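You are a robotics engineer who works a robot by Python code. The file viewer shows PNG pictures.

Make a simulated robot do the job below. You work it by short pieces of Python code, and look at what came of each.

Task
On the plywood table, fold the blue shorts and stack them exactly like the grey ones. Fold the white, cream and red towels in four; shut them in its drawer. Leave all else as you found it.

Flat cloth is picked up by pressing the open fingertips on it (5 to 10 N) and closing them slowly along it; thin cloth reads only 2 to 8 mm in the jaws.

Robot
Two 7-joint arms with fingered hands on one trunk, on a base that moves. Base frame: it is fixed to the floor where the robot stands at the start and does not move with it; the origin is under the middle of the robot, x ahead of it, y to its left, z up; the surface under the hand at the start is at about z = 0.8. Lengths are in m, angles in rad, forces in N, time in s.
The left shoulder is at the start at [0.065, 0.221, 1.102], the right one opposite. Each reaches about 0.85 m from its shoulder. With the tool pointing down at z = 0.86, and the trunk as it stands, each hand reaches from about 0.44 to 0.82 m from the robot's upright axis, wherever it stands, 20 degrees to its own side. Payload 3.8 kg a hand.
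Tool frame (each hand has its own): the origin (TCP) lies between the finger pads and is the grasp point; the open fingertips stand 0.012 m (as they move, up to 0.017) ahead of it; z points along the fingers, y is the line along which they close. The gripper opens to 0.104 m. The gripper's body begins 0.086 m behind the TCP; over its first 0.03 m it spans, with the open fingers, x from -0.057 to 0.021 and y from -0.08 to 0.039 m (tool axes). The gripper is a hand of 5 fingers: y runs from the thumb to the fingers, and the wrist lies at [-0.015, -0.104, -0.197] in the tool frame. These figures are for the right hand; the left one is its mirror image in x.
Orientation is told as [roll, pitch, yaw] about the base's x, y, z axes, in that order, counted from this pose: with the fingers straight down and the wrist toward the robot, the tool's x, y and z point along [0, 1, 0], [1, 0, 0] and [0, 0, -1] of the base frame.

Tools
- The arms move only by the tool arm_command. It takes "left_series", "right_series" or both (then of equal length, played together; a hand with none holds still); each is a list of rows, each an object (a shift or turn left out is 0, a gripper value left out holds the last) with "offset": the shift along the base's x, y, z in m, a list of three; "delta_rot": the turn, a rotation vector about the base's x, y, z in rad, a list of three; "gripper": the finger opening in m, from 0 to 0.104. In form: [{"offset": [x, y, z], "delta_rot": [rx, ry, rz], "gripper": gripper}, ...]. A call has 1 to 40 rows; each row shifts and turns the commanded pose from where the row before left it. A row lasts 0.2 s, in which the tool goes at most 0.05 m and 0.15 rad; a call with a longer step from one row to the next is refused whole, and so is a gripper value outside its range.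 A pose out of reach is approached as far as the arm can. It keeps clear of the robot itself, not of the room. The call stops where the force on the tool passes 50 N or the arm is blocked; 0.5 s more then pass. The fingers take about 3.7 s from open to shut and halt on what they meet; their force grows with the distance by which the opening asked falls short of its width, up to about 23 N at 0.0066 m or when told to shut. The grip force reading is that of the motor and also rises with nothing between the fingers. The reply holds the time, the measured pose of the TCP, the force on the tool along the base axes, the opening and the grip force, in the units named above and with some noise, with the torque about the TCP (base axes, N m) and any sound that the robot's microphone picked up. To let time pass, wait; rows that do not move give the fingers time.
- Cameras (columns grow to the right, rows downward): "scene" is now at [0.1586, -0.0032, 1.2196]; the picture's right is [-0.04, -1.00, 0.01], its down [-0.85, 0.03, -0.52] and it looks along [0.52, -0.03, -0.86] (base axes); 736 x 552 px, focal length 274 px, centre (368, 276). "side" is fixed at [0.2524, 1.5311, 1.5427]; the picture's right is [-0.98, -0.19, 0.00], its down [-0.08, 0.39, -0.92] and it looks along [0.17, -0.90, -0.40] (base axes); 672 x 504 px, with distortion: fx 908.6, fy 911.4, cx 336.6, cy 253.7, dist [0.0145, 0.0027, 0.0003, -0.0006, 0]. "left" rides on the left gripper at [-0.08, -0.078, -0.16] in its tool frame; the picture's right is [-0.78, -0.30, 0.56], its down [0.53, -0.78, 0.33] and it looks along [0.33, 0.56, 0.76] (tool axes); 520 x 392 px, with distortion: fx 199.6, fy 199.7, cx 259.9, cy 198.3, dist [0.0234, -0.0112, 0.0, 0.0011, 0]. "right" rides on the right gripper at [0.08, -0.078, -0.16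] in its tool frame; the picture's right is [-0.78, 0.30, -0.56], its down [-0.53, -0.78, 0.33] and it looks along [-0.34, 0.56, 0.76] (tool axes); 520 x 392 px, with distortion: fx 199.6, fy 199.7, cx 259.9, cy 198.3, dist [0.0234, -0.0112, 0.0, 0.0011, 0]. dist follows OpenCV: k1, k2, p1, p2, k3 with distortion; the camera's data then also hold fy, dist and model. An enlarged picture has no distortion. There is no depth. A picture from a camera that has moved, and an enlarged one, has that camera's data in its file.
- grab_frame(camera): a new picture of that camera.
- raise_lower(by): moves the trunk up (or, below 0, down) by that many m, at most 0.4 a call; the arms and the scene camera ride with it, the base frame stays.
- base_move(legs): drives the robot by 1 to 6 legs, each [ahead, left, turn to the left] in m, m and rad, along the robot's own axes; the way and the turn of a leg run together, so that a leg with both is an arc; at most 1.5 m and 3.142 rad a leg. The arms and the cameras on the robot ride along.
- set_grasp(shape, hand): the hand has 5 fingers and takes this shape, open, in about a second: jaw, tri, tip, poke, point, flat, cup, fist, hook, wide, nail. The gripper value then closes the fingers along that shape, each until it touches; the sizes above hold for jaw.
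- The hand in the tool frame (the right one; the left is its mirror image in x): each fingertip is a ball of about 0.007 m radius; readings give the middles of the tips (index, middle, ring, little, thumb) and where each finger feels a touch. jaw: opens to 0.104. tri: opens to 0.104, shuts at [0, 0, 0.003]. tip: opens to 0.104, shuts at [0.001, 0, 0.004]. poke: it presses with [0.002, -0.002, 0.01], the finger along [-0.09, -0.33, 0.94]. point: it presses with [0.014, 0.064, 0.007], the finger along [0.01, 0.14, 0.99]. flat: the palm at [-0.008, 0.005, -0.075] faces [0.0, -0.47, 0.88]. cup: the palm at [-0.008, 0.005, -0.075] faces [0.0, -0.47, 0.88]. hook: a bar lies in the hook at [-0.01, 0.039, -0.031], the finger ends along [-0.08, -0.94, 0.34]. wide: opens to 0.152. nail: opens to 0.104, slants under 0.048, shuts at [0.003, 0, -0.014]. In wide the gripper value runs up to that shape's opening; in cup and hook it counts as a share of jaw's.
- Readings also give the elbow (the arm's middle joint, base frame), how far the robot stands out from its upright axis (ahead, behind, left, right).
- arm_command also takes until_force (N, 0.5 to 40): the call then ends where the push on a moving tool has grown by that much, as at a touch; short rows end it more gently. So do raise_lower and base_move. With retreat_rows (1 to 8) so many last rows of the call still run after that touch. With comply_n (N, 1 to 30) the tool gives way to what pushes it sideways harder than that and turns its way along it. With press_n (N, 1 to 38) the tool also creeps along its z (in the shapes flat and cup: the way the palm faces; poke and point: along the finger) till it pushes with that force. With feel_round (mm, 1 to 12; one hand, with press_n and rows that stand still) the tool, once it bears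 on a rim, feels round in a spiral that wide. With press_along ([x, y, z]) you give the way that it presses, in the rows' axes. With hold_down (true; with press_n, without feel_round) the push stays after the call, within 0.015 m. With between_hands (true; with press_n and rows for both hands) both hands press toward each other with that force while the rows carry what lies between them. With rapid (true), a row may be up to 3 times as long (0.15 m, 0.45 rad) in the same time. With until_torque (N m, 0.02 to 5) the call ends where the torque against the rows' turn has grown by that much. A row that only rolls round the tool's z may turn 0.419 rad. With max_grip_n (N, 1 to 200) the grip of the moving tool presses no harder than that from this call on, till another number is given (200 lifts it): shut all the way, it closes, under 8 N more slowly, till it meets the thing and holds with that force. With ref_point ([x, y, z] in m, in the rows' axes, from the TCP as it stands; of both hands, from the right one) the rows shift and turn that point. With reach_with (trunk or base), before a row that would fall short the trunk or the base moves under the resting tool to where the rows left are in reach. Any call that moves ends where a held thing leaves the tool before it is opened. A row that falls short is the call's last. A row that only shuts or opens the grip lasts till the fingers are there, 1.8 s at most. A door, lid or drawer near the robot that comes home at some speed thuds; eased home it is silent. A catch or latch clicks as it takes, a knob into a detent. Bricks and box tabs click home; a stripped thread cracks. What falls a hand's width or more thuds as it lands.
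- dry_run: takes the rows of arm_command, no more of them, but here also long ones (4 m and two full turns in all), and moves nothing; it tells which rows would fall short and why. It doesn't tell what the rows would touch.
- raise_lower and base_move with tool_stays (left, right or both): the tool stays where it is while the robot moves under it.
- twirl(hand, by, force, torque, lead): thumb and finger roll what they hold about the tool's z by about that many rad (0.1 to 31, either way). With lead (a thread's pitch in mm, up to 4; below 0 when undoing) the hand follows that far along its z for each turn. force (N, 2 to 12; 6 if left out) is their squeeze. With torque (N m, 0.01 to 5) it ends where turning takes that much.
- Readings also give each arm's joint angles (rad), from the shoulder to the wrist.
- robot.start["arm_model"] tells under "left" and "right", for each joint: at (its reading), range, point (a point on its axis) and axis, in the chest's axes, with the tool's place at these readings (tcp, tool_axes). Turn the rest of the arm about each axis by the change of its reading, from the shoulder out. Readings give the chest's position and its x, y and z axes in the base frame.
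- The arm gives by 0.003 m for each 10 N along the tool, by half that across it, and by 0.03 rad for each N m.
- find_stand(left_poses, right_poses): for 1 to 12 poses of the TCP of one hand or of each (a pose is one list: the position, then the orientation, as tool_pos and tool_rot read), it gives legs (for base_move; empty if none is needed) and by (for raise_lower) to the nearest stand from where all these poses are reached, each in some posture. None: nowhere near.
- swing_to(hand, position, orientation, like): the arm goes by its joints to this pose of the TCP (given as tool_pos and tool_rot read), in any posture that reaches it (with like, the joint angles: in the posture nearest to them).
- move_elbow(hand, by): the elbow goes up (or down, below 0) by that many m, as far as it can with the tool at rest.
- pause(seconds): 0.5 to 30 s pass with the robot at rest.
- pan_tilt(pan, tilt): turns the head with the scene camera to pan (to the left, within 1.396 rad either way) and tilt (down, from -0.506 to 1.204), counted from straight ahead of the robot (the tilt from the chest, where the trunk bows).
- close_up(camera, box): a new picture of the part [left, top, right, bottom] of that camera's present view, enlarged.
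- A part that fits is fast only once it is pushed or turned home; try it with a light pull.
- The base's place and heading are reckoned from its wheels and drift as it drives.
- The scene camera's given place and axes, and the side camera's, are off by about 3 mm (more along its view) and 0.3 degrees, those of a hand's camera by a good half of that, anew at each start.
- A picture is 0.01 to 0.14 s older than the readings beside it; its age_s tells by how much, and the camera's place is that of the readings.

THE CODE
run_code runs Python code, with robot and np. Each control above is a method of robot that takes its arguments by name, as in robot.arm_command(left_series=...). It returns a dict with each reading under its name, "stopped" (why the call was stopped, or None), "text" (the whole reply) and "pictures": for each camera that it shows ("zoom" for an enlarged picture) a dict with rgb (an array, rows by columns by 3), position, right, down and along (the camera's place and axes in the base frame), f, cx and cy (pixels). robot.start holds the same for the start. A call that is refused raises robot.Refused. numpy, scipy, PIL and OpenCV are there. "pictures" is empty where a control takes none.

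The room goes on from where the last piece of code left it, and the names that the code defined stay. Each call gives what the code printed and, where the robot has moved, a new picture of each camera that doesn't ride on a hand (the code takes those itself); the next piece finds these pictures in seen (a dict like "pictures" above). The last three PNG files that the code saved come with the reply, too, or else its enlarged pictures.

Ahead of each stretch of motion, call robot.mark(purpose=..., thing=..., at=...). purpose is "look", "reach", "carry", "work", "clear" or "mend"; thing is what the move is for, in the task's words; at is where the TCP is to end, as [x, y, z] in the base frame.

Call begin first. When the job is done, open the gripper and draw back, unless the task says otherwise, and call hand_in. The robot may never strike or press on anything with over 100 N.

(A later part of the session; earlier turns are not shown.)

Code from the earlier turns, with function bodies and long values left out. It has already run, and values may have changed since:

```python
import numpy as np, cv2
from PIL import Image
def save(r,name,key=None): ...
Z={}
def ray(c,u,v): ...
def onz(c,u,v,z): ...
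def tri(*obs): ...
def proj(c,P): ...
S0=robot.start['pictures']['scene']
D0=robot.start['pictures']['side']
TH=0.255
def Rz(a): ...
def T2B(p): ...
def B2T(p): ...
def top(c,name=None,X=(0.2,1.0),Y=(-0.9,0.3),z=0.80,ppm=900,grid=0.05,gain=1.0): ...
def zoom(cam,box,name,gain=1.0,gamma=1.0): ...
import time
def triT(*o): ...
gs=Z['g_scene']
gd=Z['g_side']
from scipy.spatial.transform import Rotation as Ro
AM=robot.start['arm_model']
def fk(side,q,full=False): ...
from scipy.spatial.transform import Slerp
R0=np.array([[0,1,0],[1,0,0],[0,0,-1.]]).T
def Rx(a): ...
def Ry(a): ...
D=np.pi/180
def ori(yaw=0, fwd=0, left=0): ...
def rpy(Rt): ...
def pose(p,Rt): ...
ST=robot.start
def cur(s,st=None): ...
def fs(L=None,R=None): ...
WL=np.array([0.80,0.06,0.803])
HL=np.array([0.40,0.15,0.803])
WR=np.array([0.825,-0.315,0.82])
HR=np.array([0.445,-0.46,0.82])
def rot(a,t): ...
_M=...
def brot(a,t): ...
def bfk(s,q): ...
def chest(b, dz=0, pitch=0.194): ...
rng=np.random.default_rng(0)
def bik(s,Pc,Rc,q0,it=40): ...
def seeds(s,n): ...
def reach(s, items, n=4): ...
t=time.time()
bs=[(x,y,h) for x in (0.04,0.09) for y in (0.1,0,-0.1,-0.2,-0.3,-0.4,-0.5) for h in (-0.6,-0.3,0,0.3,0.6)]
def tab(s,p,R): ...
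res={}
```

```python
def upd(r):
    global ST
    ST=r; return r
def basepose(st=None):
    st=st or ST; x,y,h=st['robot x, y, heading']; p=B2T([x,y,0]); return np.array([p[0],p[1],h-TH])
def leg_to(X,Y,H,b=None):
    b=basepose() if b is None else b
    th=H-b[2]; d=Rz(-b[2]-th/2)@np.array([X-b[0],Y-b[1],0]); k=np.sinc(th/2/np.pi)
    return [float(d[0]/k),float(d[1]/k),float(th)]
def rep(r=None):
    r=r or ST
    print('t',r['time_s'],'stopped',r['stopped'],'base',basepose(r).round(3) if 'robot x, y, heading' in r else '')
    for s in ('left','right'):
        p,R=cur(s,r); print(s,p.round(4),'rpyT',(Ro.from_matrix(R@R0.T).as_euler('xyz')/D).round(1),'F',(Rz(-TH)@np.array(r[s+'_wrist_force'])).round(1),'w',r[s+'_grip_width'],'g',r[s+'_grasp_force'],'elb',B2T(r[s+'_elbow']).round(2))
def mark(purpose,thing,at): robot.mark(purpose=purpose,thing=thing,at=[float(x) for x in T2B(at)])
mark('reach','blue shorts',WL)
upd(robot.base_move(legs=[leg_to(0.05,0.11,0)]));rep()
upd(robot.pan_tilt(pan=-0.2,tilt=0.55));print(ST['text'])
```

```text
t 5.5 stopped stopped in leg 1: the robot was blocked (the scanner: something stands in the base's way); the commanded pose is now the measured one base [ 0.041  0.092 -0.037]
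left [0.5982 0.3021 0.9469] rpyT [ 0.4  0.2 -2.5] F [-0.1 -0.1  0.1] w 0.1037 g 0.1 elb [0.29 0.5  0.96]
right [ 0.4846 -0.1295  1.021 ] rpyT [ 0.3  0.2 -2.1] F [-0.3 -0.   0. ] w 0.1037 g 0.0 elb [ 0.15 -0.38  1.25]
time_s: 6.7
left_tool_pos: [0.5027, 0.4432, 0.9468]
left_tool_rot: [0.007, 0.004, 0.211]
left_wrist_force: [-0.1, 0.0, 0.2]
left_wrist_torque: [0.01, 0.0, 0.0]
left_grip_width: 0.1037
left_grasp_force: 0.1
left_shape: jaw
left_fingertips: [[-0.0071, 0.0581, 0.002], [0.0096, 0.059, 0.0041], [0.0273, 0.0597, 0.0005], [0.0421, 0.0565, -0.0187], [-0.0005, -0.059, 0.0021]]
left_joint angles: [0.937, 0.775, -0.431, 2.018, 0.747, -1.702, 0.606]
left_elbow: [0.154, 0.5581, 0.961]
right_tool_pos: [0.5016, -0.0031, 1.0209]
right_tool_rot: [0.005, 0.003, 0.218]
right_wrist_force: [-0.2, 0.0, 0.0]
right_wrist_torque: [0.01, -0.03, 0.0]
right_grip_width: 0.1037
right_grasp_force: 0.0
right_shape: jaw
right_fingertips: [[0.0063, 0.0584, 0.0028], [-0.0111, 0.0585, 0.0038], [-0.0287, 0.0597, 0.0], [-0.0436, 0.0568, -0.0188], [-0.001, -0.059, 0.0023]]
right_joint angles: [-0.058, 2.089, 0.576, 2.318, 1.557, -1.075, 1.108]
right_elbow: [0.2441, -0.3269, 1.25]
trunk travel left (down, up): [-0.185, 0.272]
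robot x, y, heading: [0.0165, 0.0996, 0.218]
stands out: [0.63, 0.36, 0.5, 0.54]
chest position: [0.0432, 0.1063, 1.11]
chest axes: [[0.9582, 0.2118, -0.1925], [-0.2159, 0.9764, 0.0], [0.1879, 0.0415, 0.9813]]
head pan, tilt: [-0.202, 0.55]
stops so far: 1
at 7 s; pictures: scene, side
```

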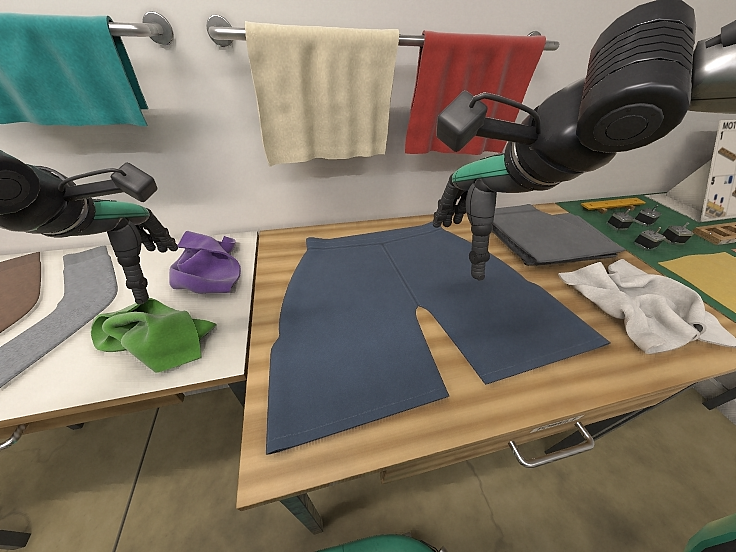

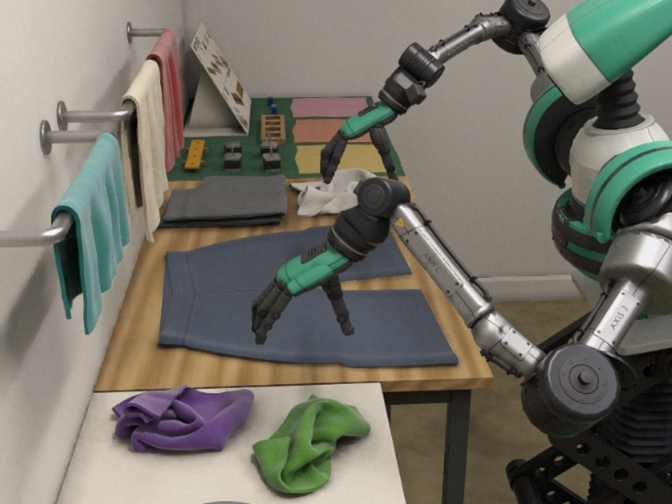

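```python
S1=seen['scene'];D1=seen['side']
top(S1,'a.png',X=(0.25,1.0),Y=(-0.85,0.25),ppm=1000);
def onX(c,u,v,X):
    o,d=ray(c,u,v);o=B2T(o);d=B2T(d);return (o+d*(X-o[0])/d[0]).round(3)
print('cream FL',triT((S1,270,165),(Z['rail'],322,490),(Z['left0'],145,128)))
print('cream FR',triT((S1,386,153),(S0,303,20)),onX(S1,386,153,0.83))
print('red FL',triT((S1,406,153),(S0,330,17)),onX(S1,406,153,0.83))
print('cream top L',triT((S1,246,22),(Z['rail'],270,181)))
print('rail L mount',triT((S1,219,29),(Z['rail'],133,223)))
for uv in [(398,29),(423,31),(546,36),(558,45),(410,40)]: print(uv,onX(S1,*uv,0.855))
Z['w1']=zoom('scene',[540,240,736,387],'b.png',1.0,1.0);
Z['r1']=zoom('scene',[200,0,570,200],'c.png',1.0,1.0);
```

```text
cream FL (array([0.83 , 0.124, 1.01 ]), [0.0069, 0.0041, 0.004])
cream FR (array([ 0.803, -0.12 ,  1.039]), [0.0017, 0.0017]) [ 0.83  -0.13   1.032]
red FL (array([ 0.815, -0.172,  1.035]), [0.0001, 0.0001]) [ 0.83  -0.178  1.03 ]
cream top L (array([0.845, 0.12 , 1.236]), [0.0038, 0.0038])
rail L mount (array([0.926, 0.176, 1.224]), [0.0045, 0.0045])
(398, 29) [ 0.855 -0.142  1.24 ]
(423, 31) [ 0.855 -0.191  1.239]
(546, 36) [ 0.855 -0.461  1.241]
(558, 45) [ 0.855 -0.499  1.228]
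(410, 40) [ 0.855 -0.167  1.226]
at 7 s; pictures: a.png, b.png, c.png
```

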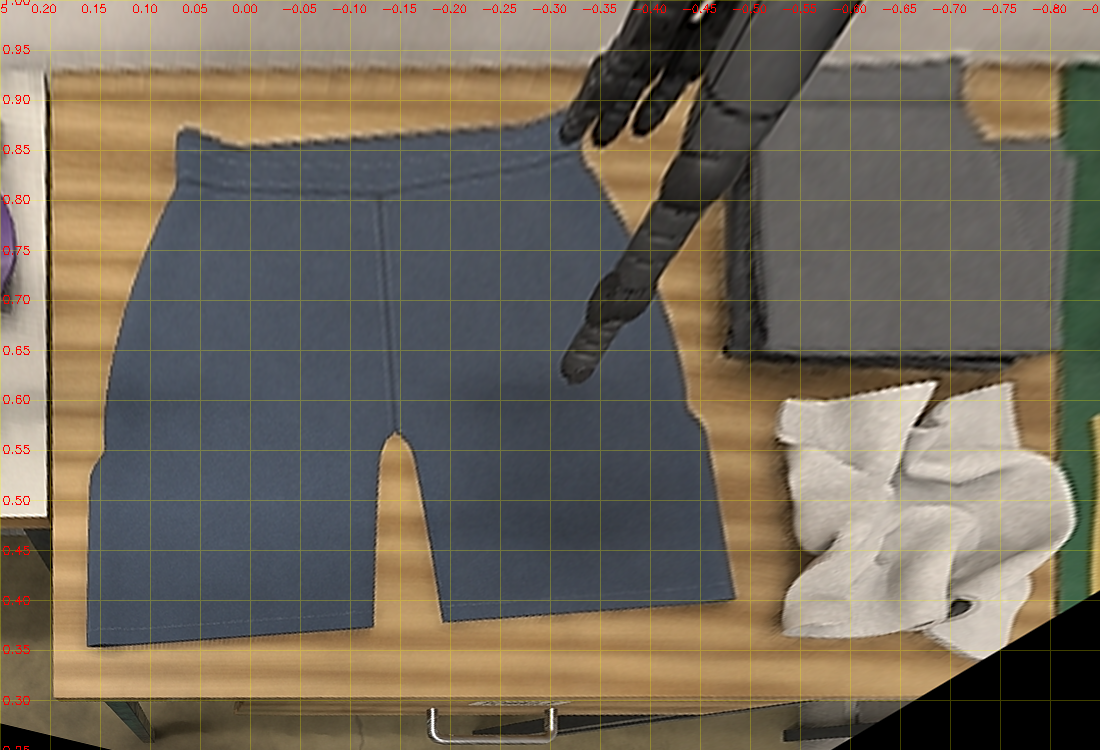

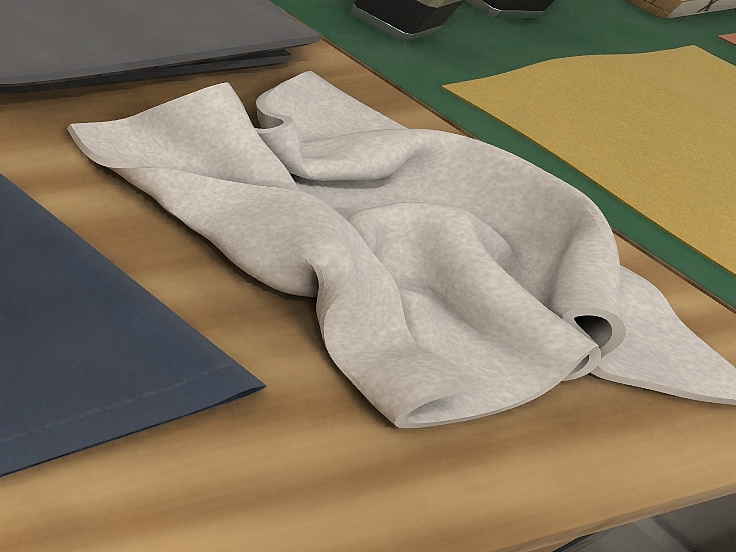

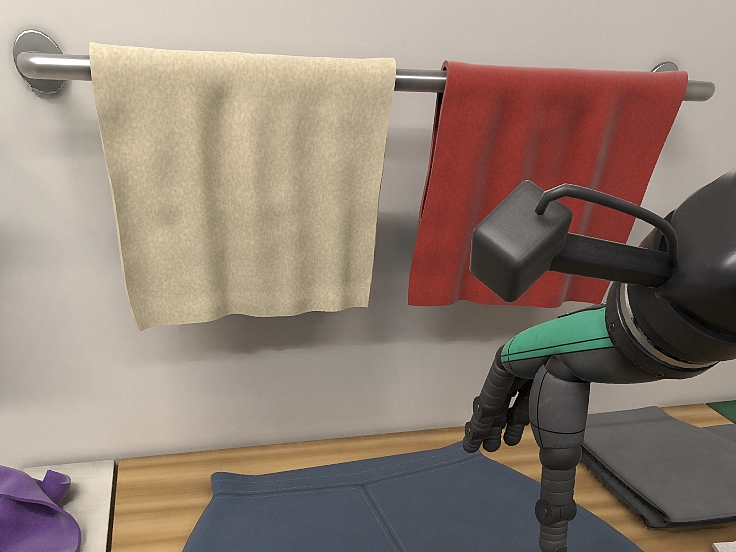

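```python
from scipy.interpolate import PchipInterpolator
def path(start,wps,ts,n,ease=True,g0=None):
    # start=(p,R); wps=[(p,R,g)]; ts: param of each waypoint (last=1)
    ps=np.array([start[0]]+[w[0] for w in wps]);Rs=[start[1]]
    for w in wps: Rs.append(Rs[-1] if w[1] is None else w[1])
    t=np.r_[0,ts];u=np.arange(1,n+1)/n
    if ease: u=0.55*u+0.45*(u*u*(3-2*u))
    P=PchipInterpolator(t,ps)(u) if len(wps)>1 else ps[0]+u[:,None]*(ps[1]-ps[0])
    Q=Slerp(t,Ro.from_matrix(Rs))(np.clip(u,0,1)).as_matrix()
    gs=[g0]
    for w in wps: gs.append(gs[-1] if len(w)<3 or w[2] is None else w[2])
    G=np.interp(u,t,gs) if any(len(w)>2 and w[2] is not None for w in wps) else [None]*n
    return P,Q,G
def torows(start,P,Q,G):
    rows=[];p,R=start
    for a,b,g in zip(P,Q,G):
        r={'offset':[float(x) for x in T2B(a-p)],'delta_rot':[float(x) for x in T2B(Ro.from_matrix(b@R.T).as_rotvec())]}
        if g is not None: r['gripper']=float(np.clip(g,0,0.104))
        rows.append(r);p,R=a,b
    return rows
def params(start,wps):
    d=[];p,R=start
    for w in wps:
        Rw=R if w[1] is None else w[1]
        d.append(max(np.linalg.norm(np.array(w[0])-p),Ro.from_matrix(Rw@R.T).magnitude()/3,1e-3));p,R=np.array(w[0]),Rw
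    return np.cumsum(d)/np.sum(d)
def plan(L=None,R=None,v=0.04,w=0.13,ts=None,nmin=2,starts=None,ease=True):
    arms={s:x for s,x in (('left',L),('right',R)) if x}
    for n in range(nmin,41):
        out={};ok=True
        for s,wps in arms.items():
            st=starts[s] if starts else cur(s)
            rows=torows(st,*path(st,wps,params(st,wps) if ts is None else ts,n,ease,ST[s+'_grip_width']));out[s+'_series']=rows
            if max(np.linalg.norm(r['offset']) for r in rows)>v or max(np.linalg.norm(r['delta_rot']) for r in rows)>w: ok=False
        if ok: break
    return out
def dry(L=None,R=None,**k):
    try: r=robot.dry_run(**plan(L,R,**k));print(r['text']);return r
    except robot.Refused as e: print('REFUSED',e)
def go(L=None,R=None,v=0.04,w=0.13,ts=None,nmin=2,ease=True,**kw):
    r=upd(robot.arm_command(**plan(L,R,v,w,ts,nmin,ease=ease),**kw));rep(r);return r
A=np.array
oL=ori(-80,20);oR=ori(88,0)
gl=A([0.805,0.062,0.80]);gr=A([0.388,0.150,0.80]);up=A([0,0,1.])
dry([(gl+0.04*up,oL,0.055),(gl,oL)],[(A([0.42,0.05,0.96]),ori(55)),(gr+0.04*up,oR,0.055),(gr,oR)])
sh=A([0,0.40,0])
dry([(gl,oL,0.055),(A([0.79,0.03,0.92]),oL),(A([0.825,-0.30,0.83])+sh,oL)],[(A([0.42,0.05,0.96]),ori(55)),(gr,oR),(A([0.39,0.08,1.0]),oR),(A([0.43,-0.46,0.82])+sh,ori(88,0,25))],v=0.05,w=0.15)
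```

```text
left hand would fall short: row 13, 14, 15 (row 13: the arm is stretched; short by 0.012 m and 0.087 rad; the last pose is in reach with the trunk moved by -0.15 m; with reach_with the robot looks for a place from which the rows are in reach)
right hand would fall short: row 14, 15, 16 (row 14: joint 1, 2 at its end (1 is at the shoulder); short by 0.017 m and 0.052 rad; another posture of the arm reaches the last pose; with reach_with the robot looks for a place from which the rows are in reach)
left fingertips at the last pose, as now bent (base frame): [[0.782, 0.208, 0.799], [0.798, 0.214, 0.804], [0.81, 0.219, 0.813], [0.816, 0.227, 0.836], [0.74, 0.317, 0.795]]
right fingertips at the last pose, as now bent (base frame): [[0.319, 0.298, 0.797], [0.335, 0.303, 0.796], [0.352, 0.307, 0.8], [0.367, 0.308, 0.819], [0.35, 0.186, 0.798]]
left hand would fall short: row 19, 20, 21, 33, 34 (row 19: the arm is stretched; short by 0.007 m and 0.052 rad; the last pose is in reach with the trunk moved by -0.1 m; with reach_with the robot looks for a place from which the rows are in reach)
right hand would fall short: row 17, 18 (row 17: joint 1, 2 at its end (1 is at the shoulder); short by 0.019 m and 0.052 rad; another posture of the arm reaches the last pose; with reach_with the robot looks for a place from which the rows are in reach)
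left fingertips at the last pose, as now bent (base frame): [[0.792, 0.25, 0.829], [0.807, 0.256, 0.834], [0.82, 0.261, 0.843], [0.826, 0.268, 0.866], [0.749, 0.359, 0.825]]
right fingertips at the last pose, as now bent (base frame): [[0.413, 0.102, 0.842], [0.43, 0.107, 0.841], [0.447, 0.109, 0.845], [0.464, 0.103, 0.861], [0.442, -0.001, 0.794]]
at 7 s; pictures: scene, side
```

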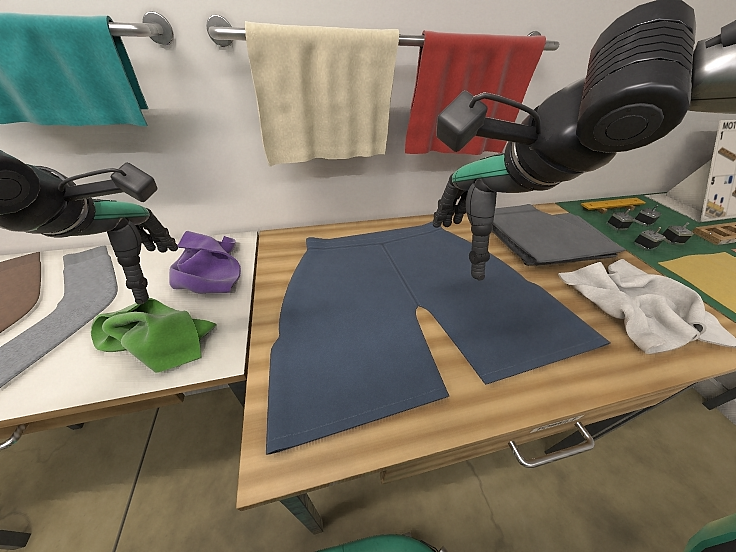

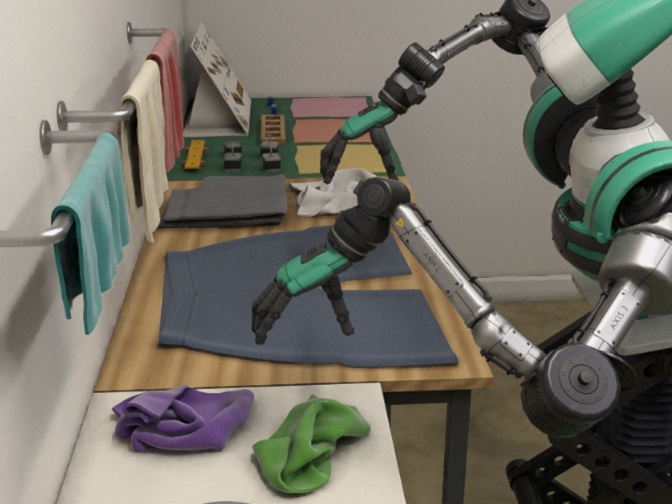

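```python
def chest_now():
    return B2T(ST['chest position']),Rz(-TH)@np.array(ST['chest axes']).T
def sols(s,p,R,n=25,ch=None):
    c,CR=ch or chest_now();sd=seeds(s,n);m=len(sd)
    q,e,P=bik(s,np.tile(CR.T@(p-c),(m,1)),np.tile(CR.T@R,(m,1,1)),sd,60)
    W=P@CR.T+c;ok=e<0.002
    return q[ok],W[ok]
print(chest_now()[1].round(3))
q,W=sols('right',gr+0.04*up,oR)
for i in np.argsort(W[:,3,2])[::3]: print(q[i].round(2),W[i,3].round(2))
dry([(gl+0.04*up,ori(-68,25),0.055),(gl,None)],[(A([0.42,0.05,0.96]),ori(45)),(gr+0.04*up,ori(70),0.055),(gr,None)])
```

```text
[[ 0.981  0.037  0.192]
 [-0.037  0.999 -0.007]
 [-0.192  0.     0.981]]
[ 0.36 -0.17 -0.54  2.13  0.53 -1.94 -0.73] [ 0.18 -0.07  0.83]
[ 0.55  0.11 -0.68  2.13  0.8  -1.75 -0.48] [ 0.22 -0.15  0.84]
[ 0.66  0.23 -0.77  2.13  0.91 -1.64 -0.38] [ 0.25 -0.18  0.85]
[ 0.69  0.26 -0.8   2.13  0.94 -1.62 -0.36] [ 0.25 -0.19  0.86]
[ 0.74  0.3  -0.84  2.13  0.98 -1.57 -0.33] [ 0.26 -0.2   0.87]
[ 0.81  0.36 -0.89  2.13  1.03 -1.51 -0.29] [ 0.27 -0.22  0.88]
[ 0.83  0.37 -0.91  2.13  1.04 -1.49 -0.28] [ 0.28 -0.22  0.89]
[ 0.84  0.38 -0.92  2.13  1.05 -1.48 -0.27] [ 0.28 -0.22  0.89]
[ 0.86  0.39 -0.94  2.13  1.07 -1.45 -0.26] [ 0.28 -0.23  0.89]
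[ 0.87  0.4  -0.95  2.13  1.07 -1.45 -0.25] [ 0.28 -0.23  0.9 ]
[ 0.88  0.4  -0.96  2.13  1.07 -1.44 -0.25] [ 0.28 -0.23  0.9 ]
[ 0.89  0.41 -0.97  2.13  1.08 -1.43 -0.24] [ 0.29 -0.23  0.9 ]
[ 0.91  0.42 -0.99  2.13  1.09 -1.41 -0.24] [ 0.29 -0.24  0.9 ]
[ 0.92  0.43 -1.    2.13  1.1  -1.4  -0.23] [ 0.29 -0.24  0.91]
[ 0.99  0.47 -1.06  2.13  1.14 -1.34 -0.2 ] [ 0.3  -0.25  0.92]
[ 1.    0.48 -1.07  2.13  1.15 -1.33 -0.2 ] [ 0.3  -0.25  0.93]
[ 1.03  0.49 -1.09  2.13  1.16 -1.31 -0.19] [ 0.3  -0.25  0.93]
[ 1.04  0.49 -1.11  2.13  1.17 -1.3  -0.18] [ 0.31 -0.25  0.93]
[ 1.17  0.54 -1.22  2.13  1.23 -1.2  -0.14] [ 0.32 -0.27  0.96]
[ 1.38  0.59 -1.41  2.13  1.32 -1.04 -0.08] [ 0.34 -0.28  1.01]
[ 2.22  0.4  -2.19  2.13  1.79 -0.36 -0.06] [ 0.35 -0.23  1.21]
right hand would fall short: row 14, 15, 16 (row 14: joint 1, 2 at its end (1 is at the shoulder); short by 0.026 m and 0.07 rad; another posture of the arm reaches the last pose; with reach_with the robot looks for a place from which the rows are in reach)
left fingertips at the last pose, as now bent (base frame): [[0.793, 0.213, 0.805], [0.806, 0.222, 0.811], [0.816, 0.23, 0.821], [0.818, 0.24, 0.844], [0.731, 0.311, 0.789]]
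right fingertips at the last pose, as now bent (base frame): [[0.337, 0.301, 0.797], [0.354, 0.301, 0.796], [0.371, 0.299, 0.8], [0.385, 0.296, 0.819], [0.332, 0.184, 0.798]]
at 7 s; pictures: scene, side
```

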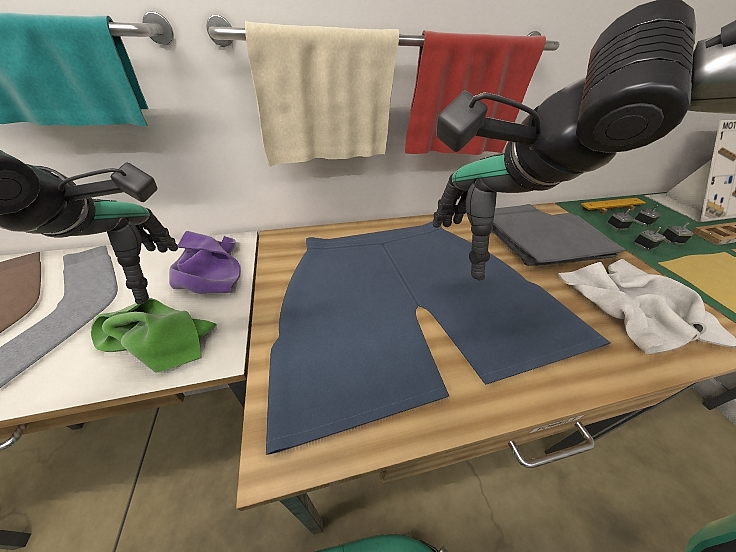

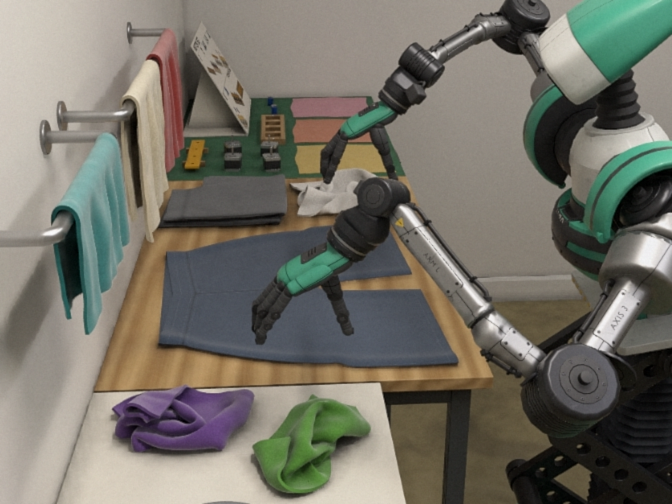

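```python
def o2(yaw=0,a=0,b=0): return Rz(yaw*D)@Rx(a*D)@Ry(-b*D)@R0
def dry(L=None,R=None,**k):
    try:
        r=robot.dry_run(**plan(L,R,**k));print('\n'.join(l for l in r['text'].split('\n') if 'fingertips' not in l));return r
    except robot.Refused as e: print('REFUSED',e)
def swingcheck(s,q1,n=9):
    q0=np.array(ST[s+'_joint angles']);c,CR=chest_now()
    qs=q0+np.linspace(0,1,n)[:,None]*(np.array(q1)-q0);p,R,P,_=bfk(s,qs)
    for a,b in zip(p@CR.T+c,P@CR.T+c): print('tcp',a.round(2),'elb',b[3].round(2),'wr',b[5].round(2))
def pick(s,p,R,ez):
    q,W=sols(s,p,R,60);i=np.argmin(np.abs(W[:,3,2]-ez)+0.02*np.abs(q-A(ST[s+'_joint angles'])).sum(1));return q[i],W[i]
oR=o2(90);oL=o2(-72,24)
qR,W=pick('right',gr+0.075*up,oR,1.06);print(qR.round(2),W[3]);swingcheck('right',qR)
dry([(gl+0.04*up,oL,0.055),(gl,None),(A([0.79,0.03,0.92]),oL),(A([0.825,-0.30,0.83])+A([0,0.42,0]),oL)])
```

```text
[ 1.6   0.6  -1.51  2.13  1.49 -0.97 -0.09] [ 0.34902568 -0.27911677  1.06122053]
tcp [ 0.48 -0.13  1.02] elb [ 0.15 -0.38  1.25] wr [ 0.38 -0.14  1.22]
tcp [ 0.49 -0.18  1.01] elb [ 0.12 -0.4   1.2 ] wr [ 0.38 -0.2   1.21]
tcp [ 0.49 -0.19  0.99] elb [ 0.11 -0.42  1.15] wr [ 0.39 -0.24  1.18]
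tcp [ 0.49 -0.16  0.96] elb [ 0.12 -0.42  1.1 ] wr [ 0.4  -0.25  1.15]
tcp [ 0.49 -0.11  0.94] elb [ 0.15 -0.41  1.05] wr [ 0.41 -0.22  1.12]
tcp [ 0.48 -0.03  0.93] elb [ 0.2  -0.39  1.02] wr [ 0.43 -0.17  1.1 ]
tcp [0.46 0.05 0.92] elb [ 0.25 -0.36  1.01] wr [ 0.44 -0.1   1.09]
tcp [0.43 0.11 0.9 ] elb [ 0.31 -0.32  1.03] wr [ 0.43 -0.02  1.08]
tcp [0.39 0.15 0.87] elb [ 0.35 -0.28  1.06] wr [0.4  0.05 1.07]
left hand would fall short: row 18 (row 18: the arm is stretched; short by 0.019 m and 0.0 rad; the last pose is in reach with the trunk moved by -0.15 m; with reach_with the robot looks for a place from which the rows are in reach)
at 7 s; pictures: scene, side
```

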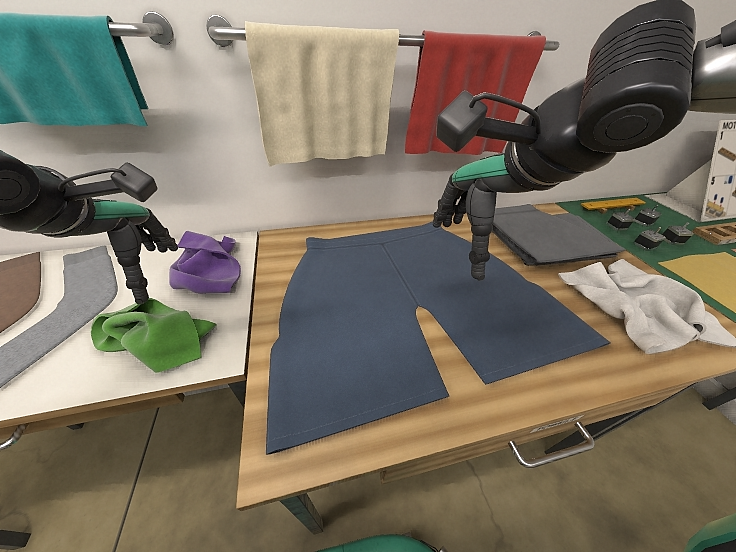

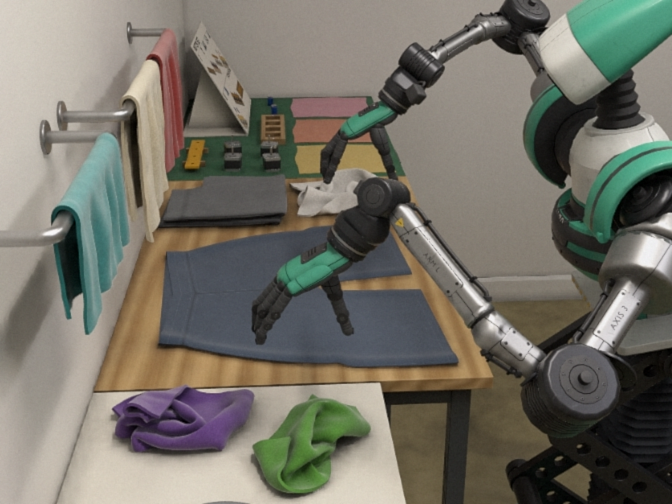

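```python
def swing(s,p,R,like=None):
    P=pose(p,R);kw={} if like is None else {'like':[float(x) for x in like]}
    r=upd(robot.swing_to(hand=s,position=P[:3],orientation=P[3:],**kw));rep(r);return r
pl=plan([(gl+0.04*up,oL,0.055),(gl,None),(A([0.79,0.03,0.92]),oL),(A([0.825,-0.30,0.83])+A([0,0.42,0]),oL)]);print(len(pl['left_series']))
mark('reach','blue shorts',gr+0.075*up)
swing('right',gr+0.075*up,oR,qR)
mark('reach','blue shorts',gl+0.03*up)
go([(A([0.76,0.13,0.90]),o2(-50,16),0.07),(gl+0.03*up,oL,0.055)],[(gr+0.05*up,oR,0.07),(gr+0.03*up,oR,0.055)])
hl=save(robot.grab_frame(camera='left'),'a.png');hr=save(robot.grab_frame(camera='right'),'b.png')
def tips(s,st=None):
    st=st or ST;p,R=cur(s,st);return (A(st[s+'_fingertips'])@R.T+p).round(3)
print(tips('left'),tips('right'))
```

```text
29
t 10.3 stopped None base [ 0.041  0.092 -0.037]
left [0.5986 0.3021 0.947 ] rpyT [ 0.4  0.2 -2.5] F [-0.1  0.1  0. ] w 0.1037 g 0.1 elb [0.29 0.5  0.96]
right [0.3885 0.1499 0.8741] rpyT [-0.2  0.1 89.9] F [ 0.1  0.2 -0.1] w 0.1037 g 0.0 elb [ 0.35 -0.28  1.05]
t 13.1 stopped None base [ 0.041  0.092 -0.037]
left [0.8044 0.0617 0.8309] rpyT [ 24.    0.1 -71.9] F [ 0.2 -0.4 -0.2] w 0.0538 g 0.0 elb [0.4  0.23 1.06]
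right [0.3881 0.1499 0.8311] rpyT [ 0.4  0.1 90.3] F [-0.1  0.  -0.2] w 0.0554 g 0.1 elb [ 0.34 -0.28  1.03]
[[0.811 0.027 0.824]
 [0.826 0.033 0.831]
 [0.839 0.036 0.842]
 [0.848 0.036 0.859]
 [0.795 0.094 0.828]] [[0.381 0.184 0.827]
 [0.398 0.184 0.827]
 [0.415 0.187 0.831]
 [0.43  0.187 0.843]
 [0.388 0.115 0.828]]
at 13 s; pictures: scene, side, a.png, b.png
```

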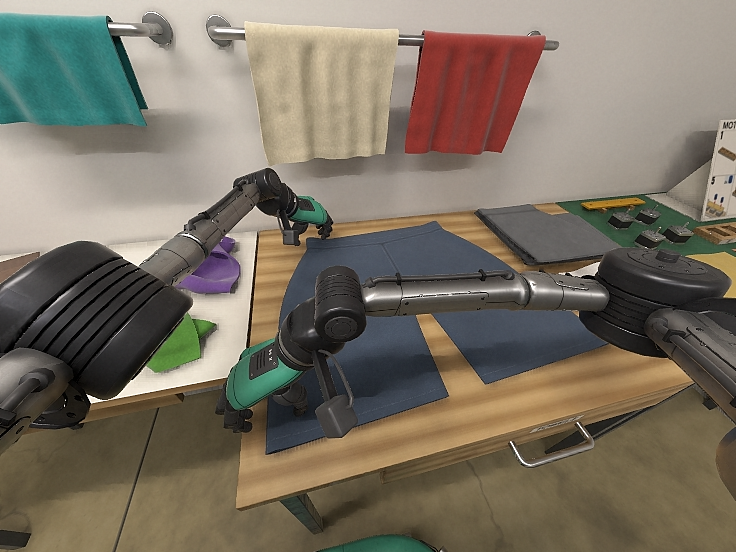

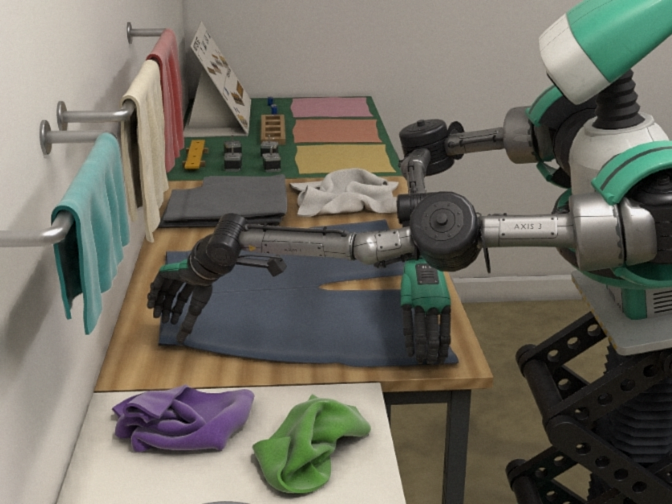

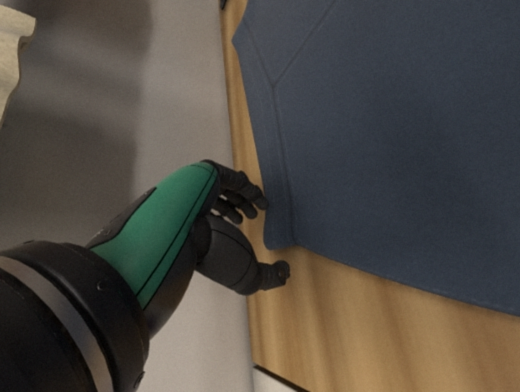

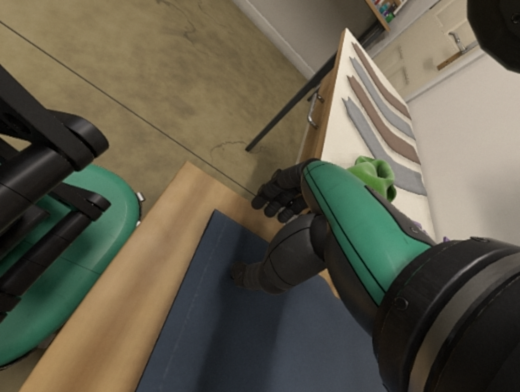

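```python
def topm(c,name,X,Y,z=0.80,ppm=2500,pts=(),gain=1.3,grid=0.02):
    im=top(c,None,X,Y,z,ppm,grid,gain)
    for p in pts: cv2.circle(im,(int((Y[1]-p[1])*ppm),int((X[1]-p[0])*ppm)),max(3,int(0.007*ppm)),(0,255,0),1)
    if name: Image.fromarray(im).save(name)
    return im
def cat(ims,name):
    h=max(i.shape[0] for i in ims);Image.fromarray(np.concatenate([np.pad(i,((0,h-i.shape[0]),(0,4),(0,0))) for i in ims],1)).save(name)
cat([topm(hl,None,(0.72,0.92),(-0.04,0.16),0.805,pts=tips('left')),topm(hr,None,(0.29,0.49),(0.04,0.24),pts=tips('right'))],'a.png')
print(triT((hl,266,248),(seen['side'],160,343)), triT((hr,216,209),(seen['side'],457,361),(seen['scene'],267,453)))
```

```text
(array([0.838, 0.069, 0.803]), [0.0007, 0.0007]) (array([0.352, 0.162, 0.804]), [0.0053, 0.0032, 0.0028])
at 13 s; pictures: a.png
```

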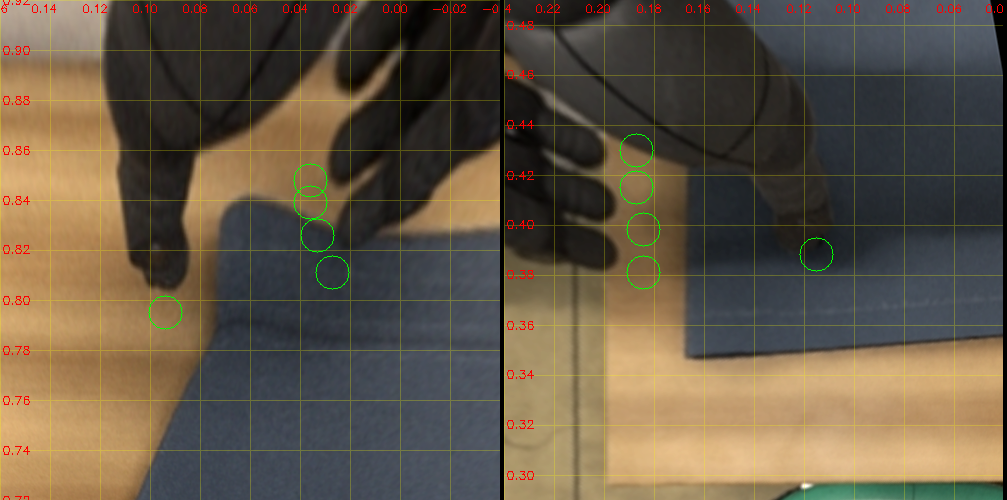

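```python
def pinch(hands,n=7,step=0.004,settle=5,g_end=0.0):
    # hands: {side: k}; TCP shifts along tool y by k*half the closure (k=+1 keeps the fingers still, -1 the thumb)
    kw={};N=int(np.ceil(max(ST[s+'_grip_width']-g_end for s in hands)/step))
    for s,k in hands.items():
        w=ST[s+'_grip_width'];y=cur(s)[1][:,1].copy();y[2]=0;y/=np.linalg.norm(y)
        rows=[{} for _ in range(settle)]
        for i in range(N): rows.append({'offset':[float(x) for x in T2B(y*k*(w-g_end)/2/N)],'gripper':float(max(g_end,w-(w-g_end)*(i+1)/N))})
        rows+=[{'gripper':g_end}]*2
        kw[s+'_series']=[{'offset':[0,0,0],**r} for r in rows]
    r=upd(robot.arm_command(**kw,press_n=n,press_along=[0,0,-1]));rep(r);return r
mark('reach','blue shorts',gl)
go([(A([0.797,0.060,0.816]),oL)],[(A([0.386,0.151,0.813]),oR)])
r=pinch({'left':1,'right':-1},settle=6);print(r['text'])
hl=save(robot.grab_frame(camera='left'),'a.png');hr=save(robot.grab_frame(camera='right'),'b.png')
zoom('side',[130,270,490,390],'c.png',1.3,0.8);
```

```text
t 14.1 stopped None base [ 0.041  0.092 -0.037]
left [0.7968 0.0603 0.8149] rpyT [ 23.9   0.1 -71.8] F [ 0.4 -0.2 -0.4] w 0.0554 g 0.0 elb [0.4  0.26 1.03]
right [0.3857 0.1517 0.8141] rpyT [-0.2  0.  89.8] F [-0.7  0.3  6.6] w 0.0558 g 0.1 elb [ 0.34 -0.28  1.02]
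t 16.6 stopped None base [ 0.041  0.092 -0.037]
left [0.7983 0.0511 0.8095] rpyT [ 24.1  -0.6 -72. ] F [ 1.2 -2.3  6.3] w 0.0296 g 5.2 elb [0.39 0.23 1.04]
right [0.3856 0.1437 0.8138] rpyT [-0.3 -0.1 89.8] F [0.6 0.6 5.1] w 0.0402 g 0.1 elb [ 0.34 -0.28  1.02]
time_s: 16.6
left_tool_pos: [0.7596, 0.2508, 0.8095]
left_tool_rot: [0.42, -0.01, -1.002]
left_wrist_force: [1.7, -1.9, 6.3]
left_wrist_torque: [-0.14, -0.01, 0.0]
left_grip_width: 0.0296
left_grasp_force: 5.2
left_shape: jaw
left_fingertips: [[-0.0041, 0.0169, 0.0023], [0.0105, 0.0202, 0.0022], [0.0268, 0.0214, 0.0004], [0.0436, 0.0232, -0.0121], [-0.0003, -0.006, -0.0022]]
left_joint angles: [1.501, -0.147, -0.922, 0.26, 1.213, -0.785, -1.173]
left_elbow: [0.3221, 0.3261, 1.0439]
left hand out of reach, approached as far as the arm can: row 10 (row 10: the arm is stretched; short by 0.001 m and 0.0 rad)
right_tool_pos: [0.3369, 0.2363, 0.8138]
right_tool_rot: [-0.005, -0.002, 1.822]
right_wrist_force: [0.4, 0.7, 5.1]
right_wrist_torque: [-0.09, 0.01, 0.02]
right_grip_width: 0.0402
right_grasp_force: 0.1
right_shape: jaw
right_fingertips: [[0.0064, 0.0257, 0.0036], [-0.0104, 0.0275, 0.0039], [-0.0262, 0.0271, 0.0008], [-0.0428, 0.0295, -0.0116], [-0.0004, -0.0256, 0.0024]]
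right_joint angles: [1.452, 0.614, -1.559, 2.119, 1.339, -0.916, -0.129]
right_elbow: [0.3979, -0.1901, 1.023]
left joints allow a turn about the tool's z of: [0.0, 0.0]
right joints allow a turn about the tool's z of: [2.269, -1.396]
trunk travel left (down, up): [-0.185, 0.272]
robot x, y, heading: [0.0166, 0.0995, 0.218]
stands out: [0.81, 0.36, 0.33, 0.42]
chest position: [0.0428, 0.1058, 1.1091]
chest axes: [[0.9582, 0.2117, -0.1926], [-0.2157, 0.9765, 0.0004], [0.1882, 0.0412, 0.9813]]
head pan, tilt: [-0.202, 0.55]
stops so far: 1
at 17 s; pictures: scene, side, a.png, b.png, c.png
```

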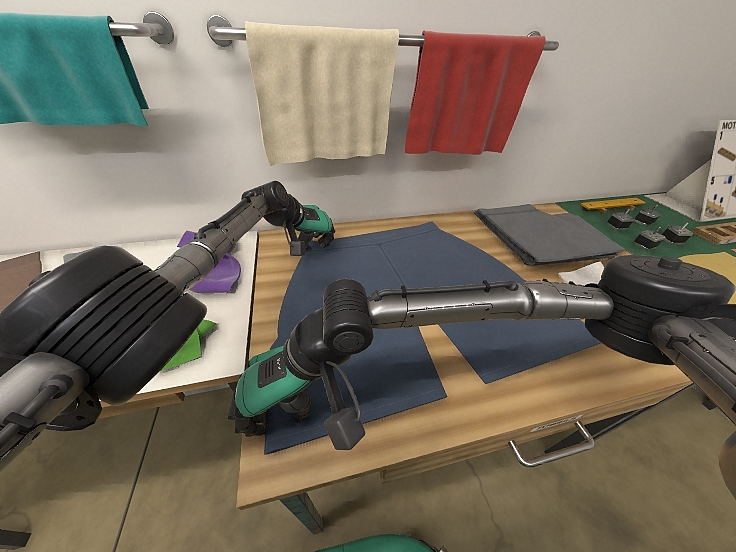

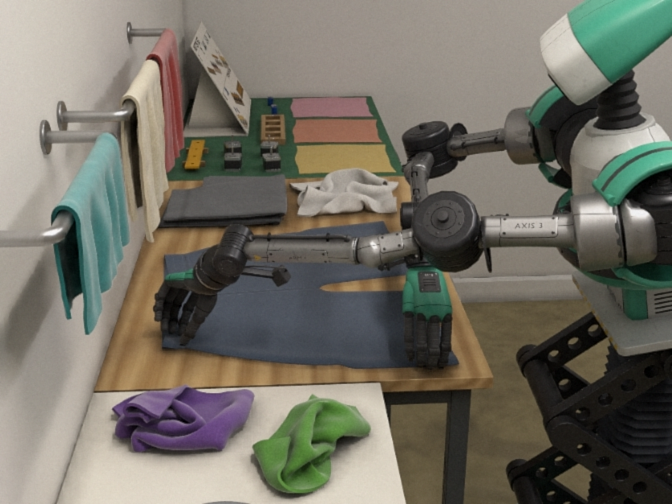

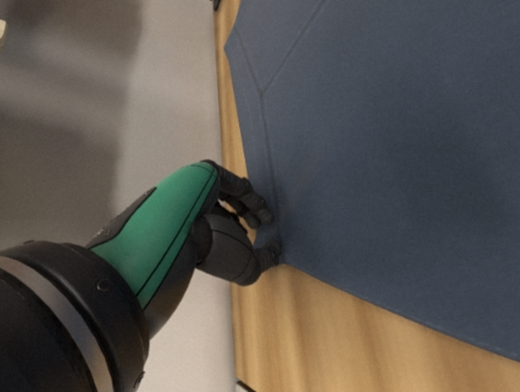

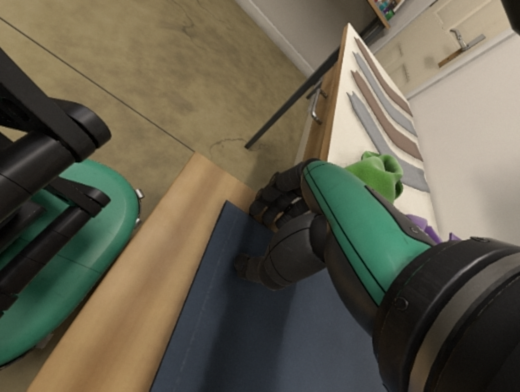

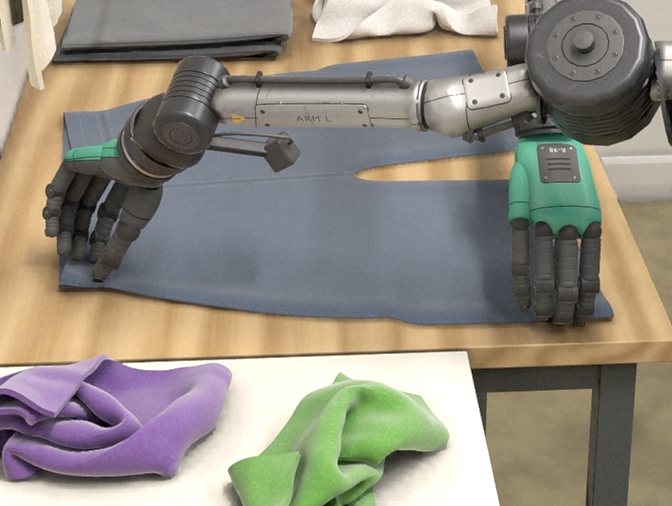

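```python
zoom('left',[210,165,330,285],'a.png',1.6,0.7);zoom('right',[200,170,320,290],'b.png',1.6,0.7);zoom('side',[140,295,240,370],'c.png',1.5,0.7);
print(tips('left'),tips('right'))
```

```text
[[0.801 0.034 0.806]
 [0.815 0.035 0.812]
 [0.828 0.038 0.82 ]
 [0.839 0.04  0.839]
 [0.795 0.056 0.811]] [[0.379 0.169 0.81 ]
 [0.396 0.171 0.81 ]
 [0.412 0.171 0.813]
 [0.428 0.173 0.826]
 [0.386 0.118 0.811]]
at 17 s; pictures: a.png, b.png, c.png
```

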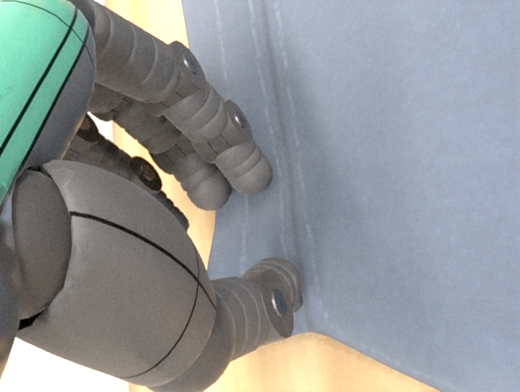

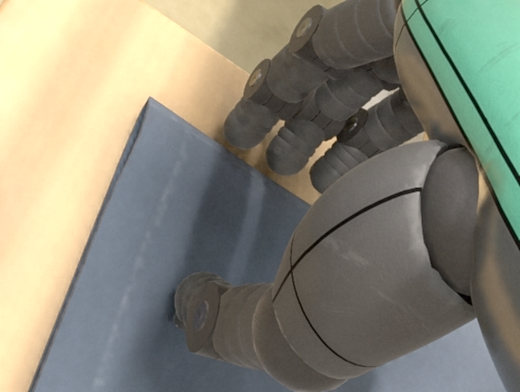

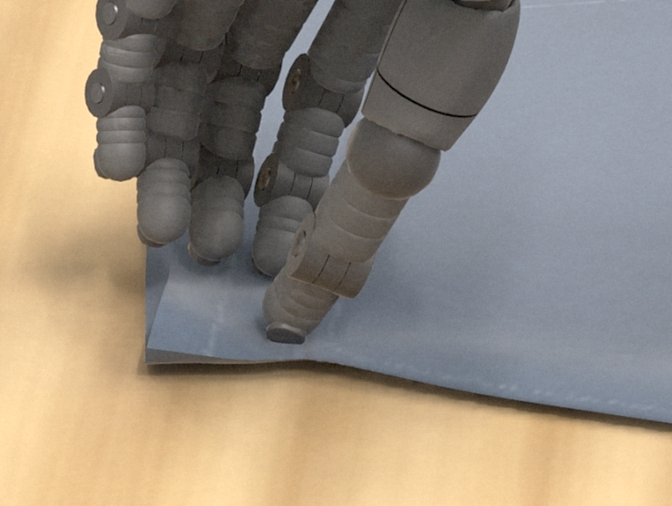

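```python
cat([topm(hl,None,(0.72,0.92),(-0.04,0.16),0.802,pts=tips('left'),gain=1.8),topm(hr,None,(0.29,0.49),(0.04,0.24),0.802,pts=tips('right'),gain=1.8)],'a.png')
```

```text
at 17 s; pictures: a.png
```

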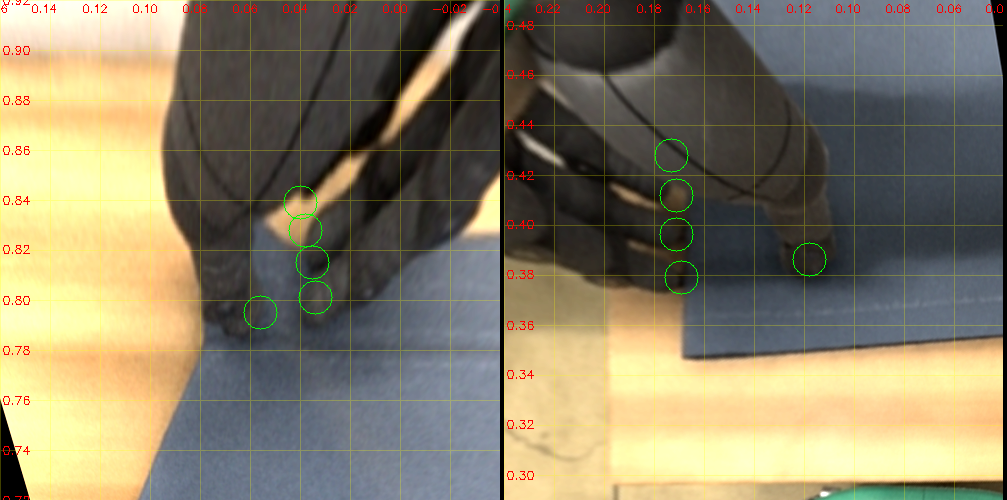

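```python
r=robot.grab_frame(camera='left');print(r['text']);print(r.keys())
r=upd(robot.pause(seconds=0.5));rep();print(r['left_fingertips'],r['right_fingertips']);print([l for l in r['text'].split('\n') if 'touch' in l or 'feel' in l])
```

```text
taken
dict_keys(['stopped', 'text', 'taken', 'pictures'])
t 17.8 stopped None base [ 0.041  0.092 -0.037]
left [0.7982 0.0516 0.8106] rpyT [ 24.1  -0.6 -72. ] F [-0.7 -1.6  7.1] w 0.0269 g 0.0 elb [0.39 0.22 1.05]
right [0.385  0.1446 0.8143] rpyT [-0.4 -0.1 89.9] F [0.6 1.4 5.3] w 0.041 g 0.0 elb [ 0.34 -0.28  1.02]
[[-0.005, 0.0168, 0.0032], [0.0108, 0.021, 0.0043], [0.0265, 0.0147, 0.0002], [0.0431, 0.0169, -0.0118], [0.0, -0.0172, 0.0023]] [[0.0059, 0.0262, 0.0032], [-0.0104, 0.0275, 0.0039], [-0.0262, 0.0271, 0.0008], [-0.0428, 0.0295, -0.0116], [0.0004, -0.0279, 0.003]]
[]
at 18 s; pictures: scene, side
```

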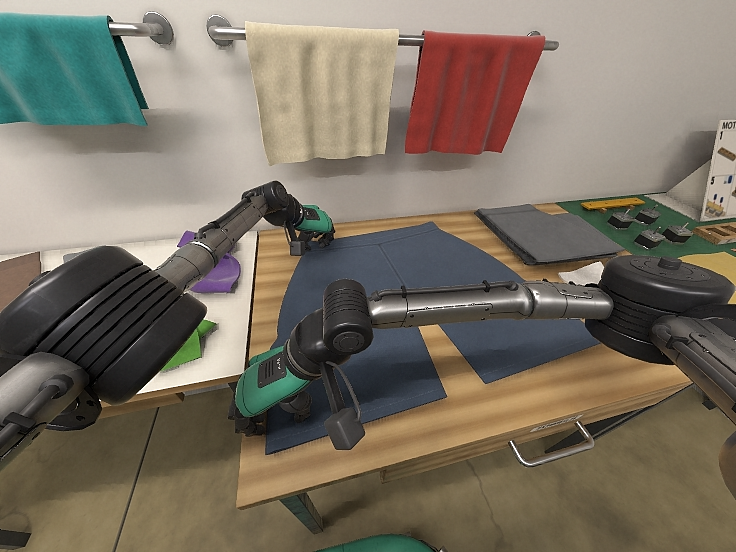

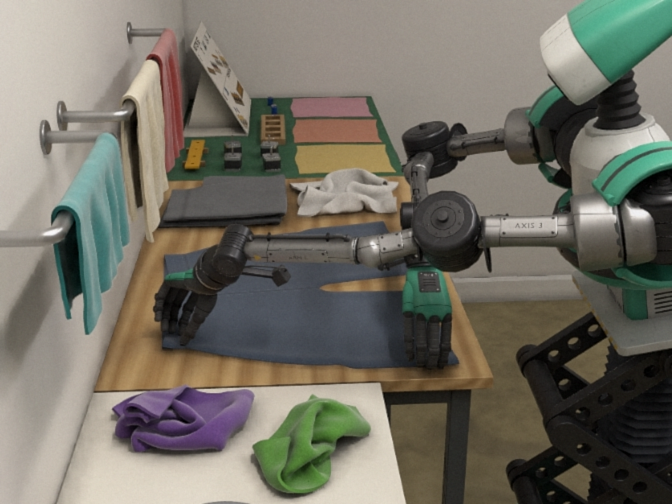

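```python
r=pinch({'left':0,'right':-1},settle=1,n=8);print(r['left_fingertips'],r['right_fingertips']);print([l for l in r['text'].split('\n') if 'touch' in l or 'feel' in l or 'reach' in l])
zoom('left',[210,165,330,285],'a.png',1.6,0.7);zoom('right',[200,170,320,290],'b.png',1.6,0.7);zoom('side',[130,270,490,390],'c.png',1.3,0.8);
```

```text
t 21.2 stopped None base [ 0.041  0.092 -0.037]
left [0.7983 0.0512 0.8115] rpyT [ 24.2  -0.7 -71.9] F [ 1.4 -2.6  9. ] w 0.0043 g 22.8 elb [0.39 0.22 1.06]
right [0.3852 0.1248 0.8138] rpyT [-0.4 -0.9 89.8] F [0.7 2.5 8.5] w 0.0059 g 22.7 elb [ 0.32 -0.3   1.02]
[[-0.0066, 0.0088, 0.0046], [0.0109, 0.0065, 0.0016], [0.0271, 0.004, -0.0001], [0.0431, 0.0054, -0.0116], [0.0001, 0.0051, -0.0029]] [[0.0063, 0.0116, 0.0036], [-0.0121, 0.0117, 0.0041], [-0.0268, 0.006, 0.0012], [-0.0427, 0.0076, -0.0122], [0.0015, -0.0033, 0.0003]]
['right_touch: [-, [-0.0085, 0.0102, 0.0128], -, -, -]']
at 21 s; pictures: scene, side, a.png, b.png, c.png
```

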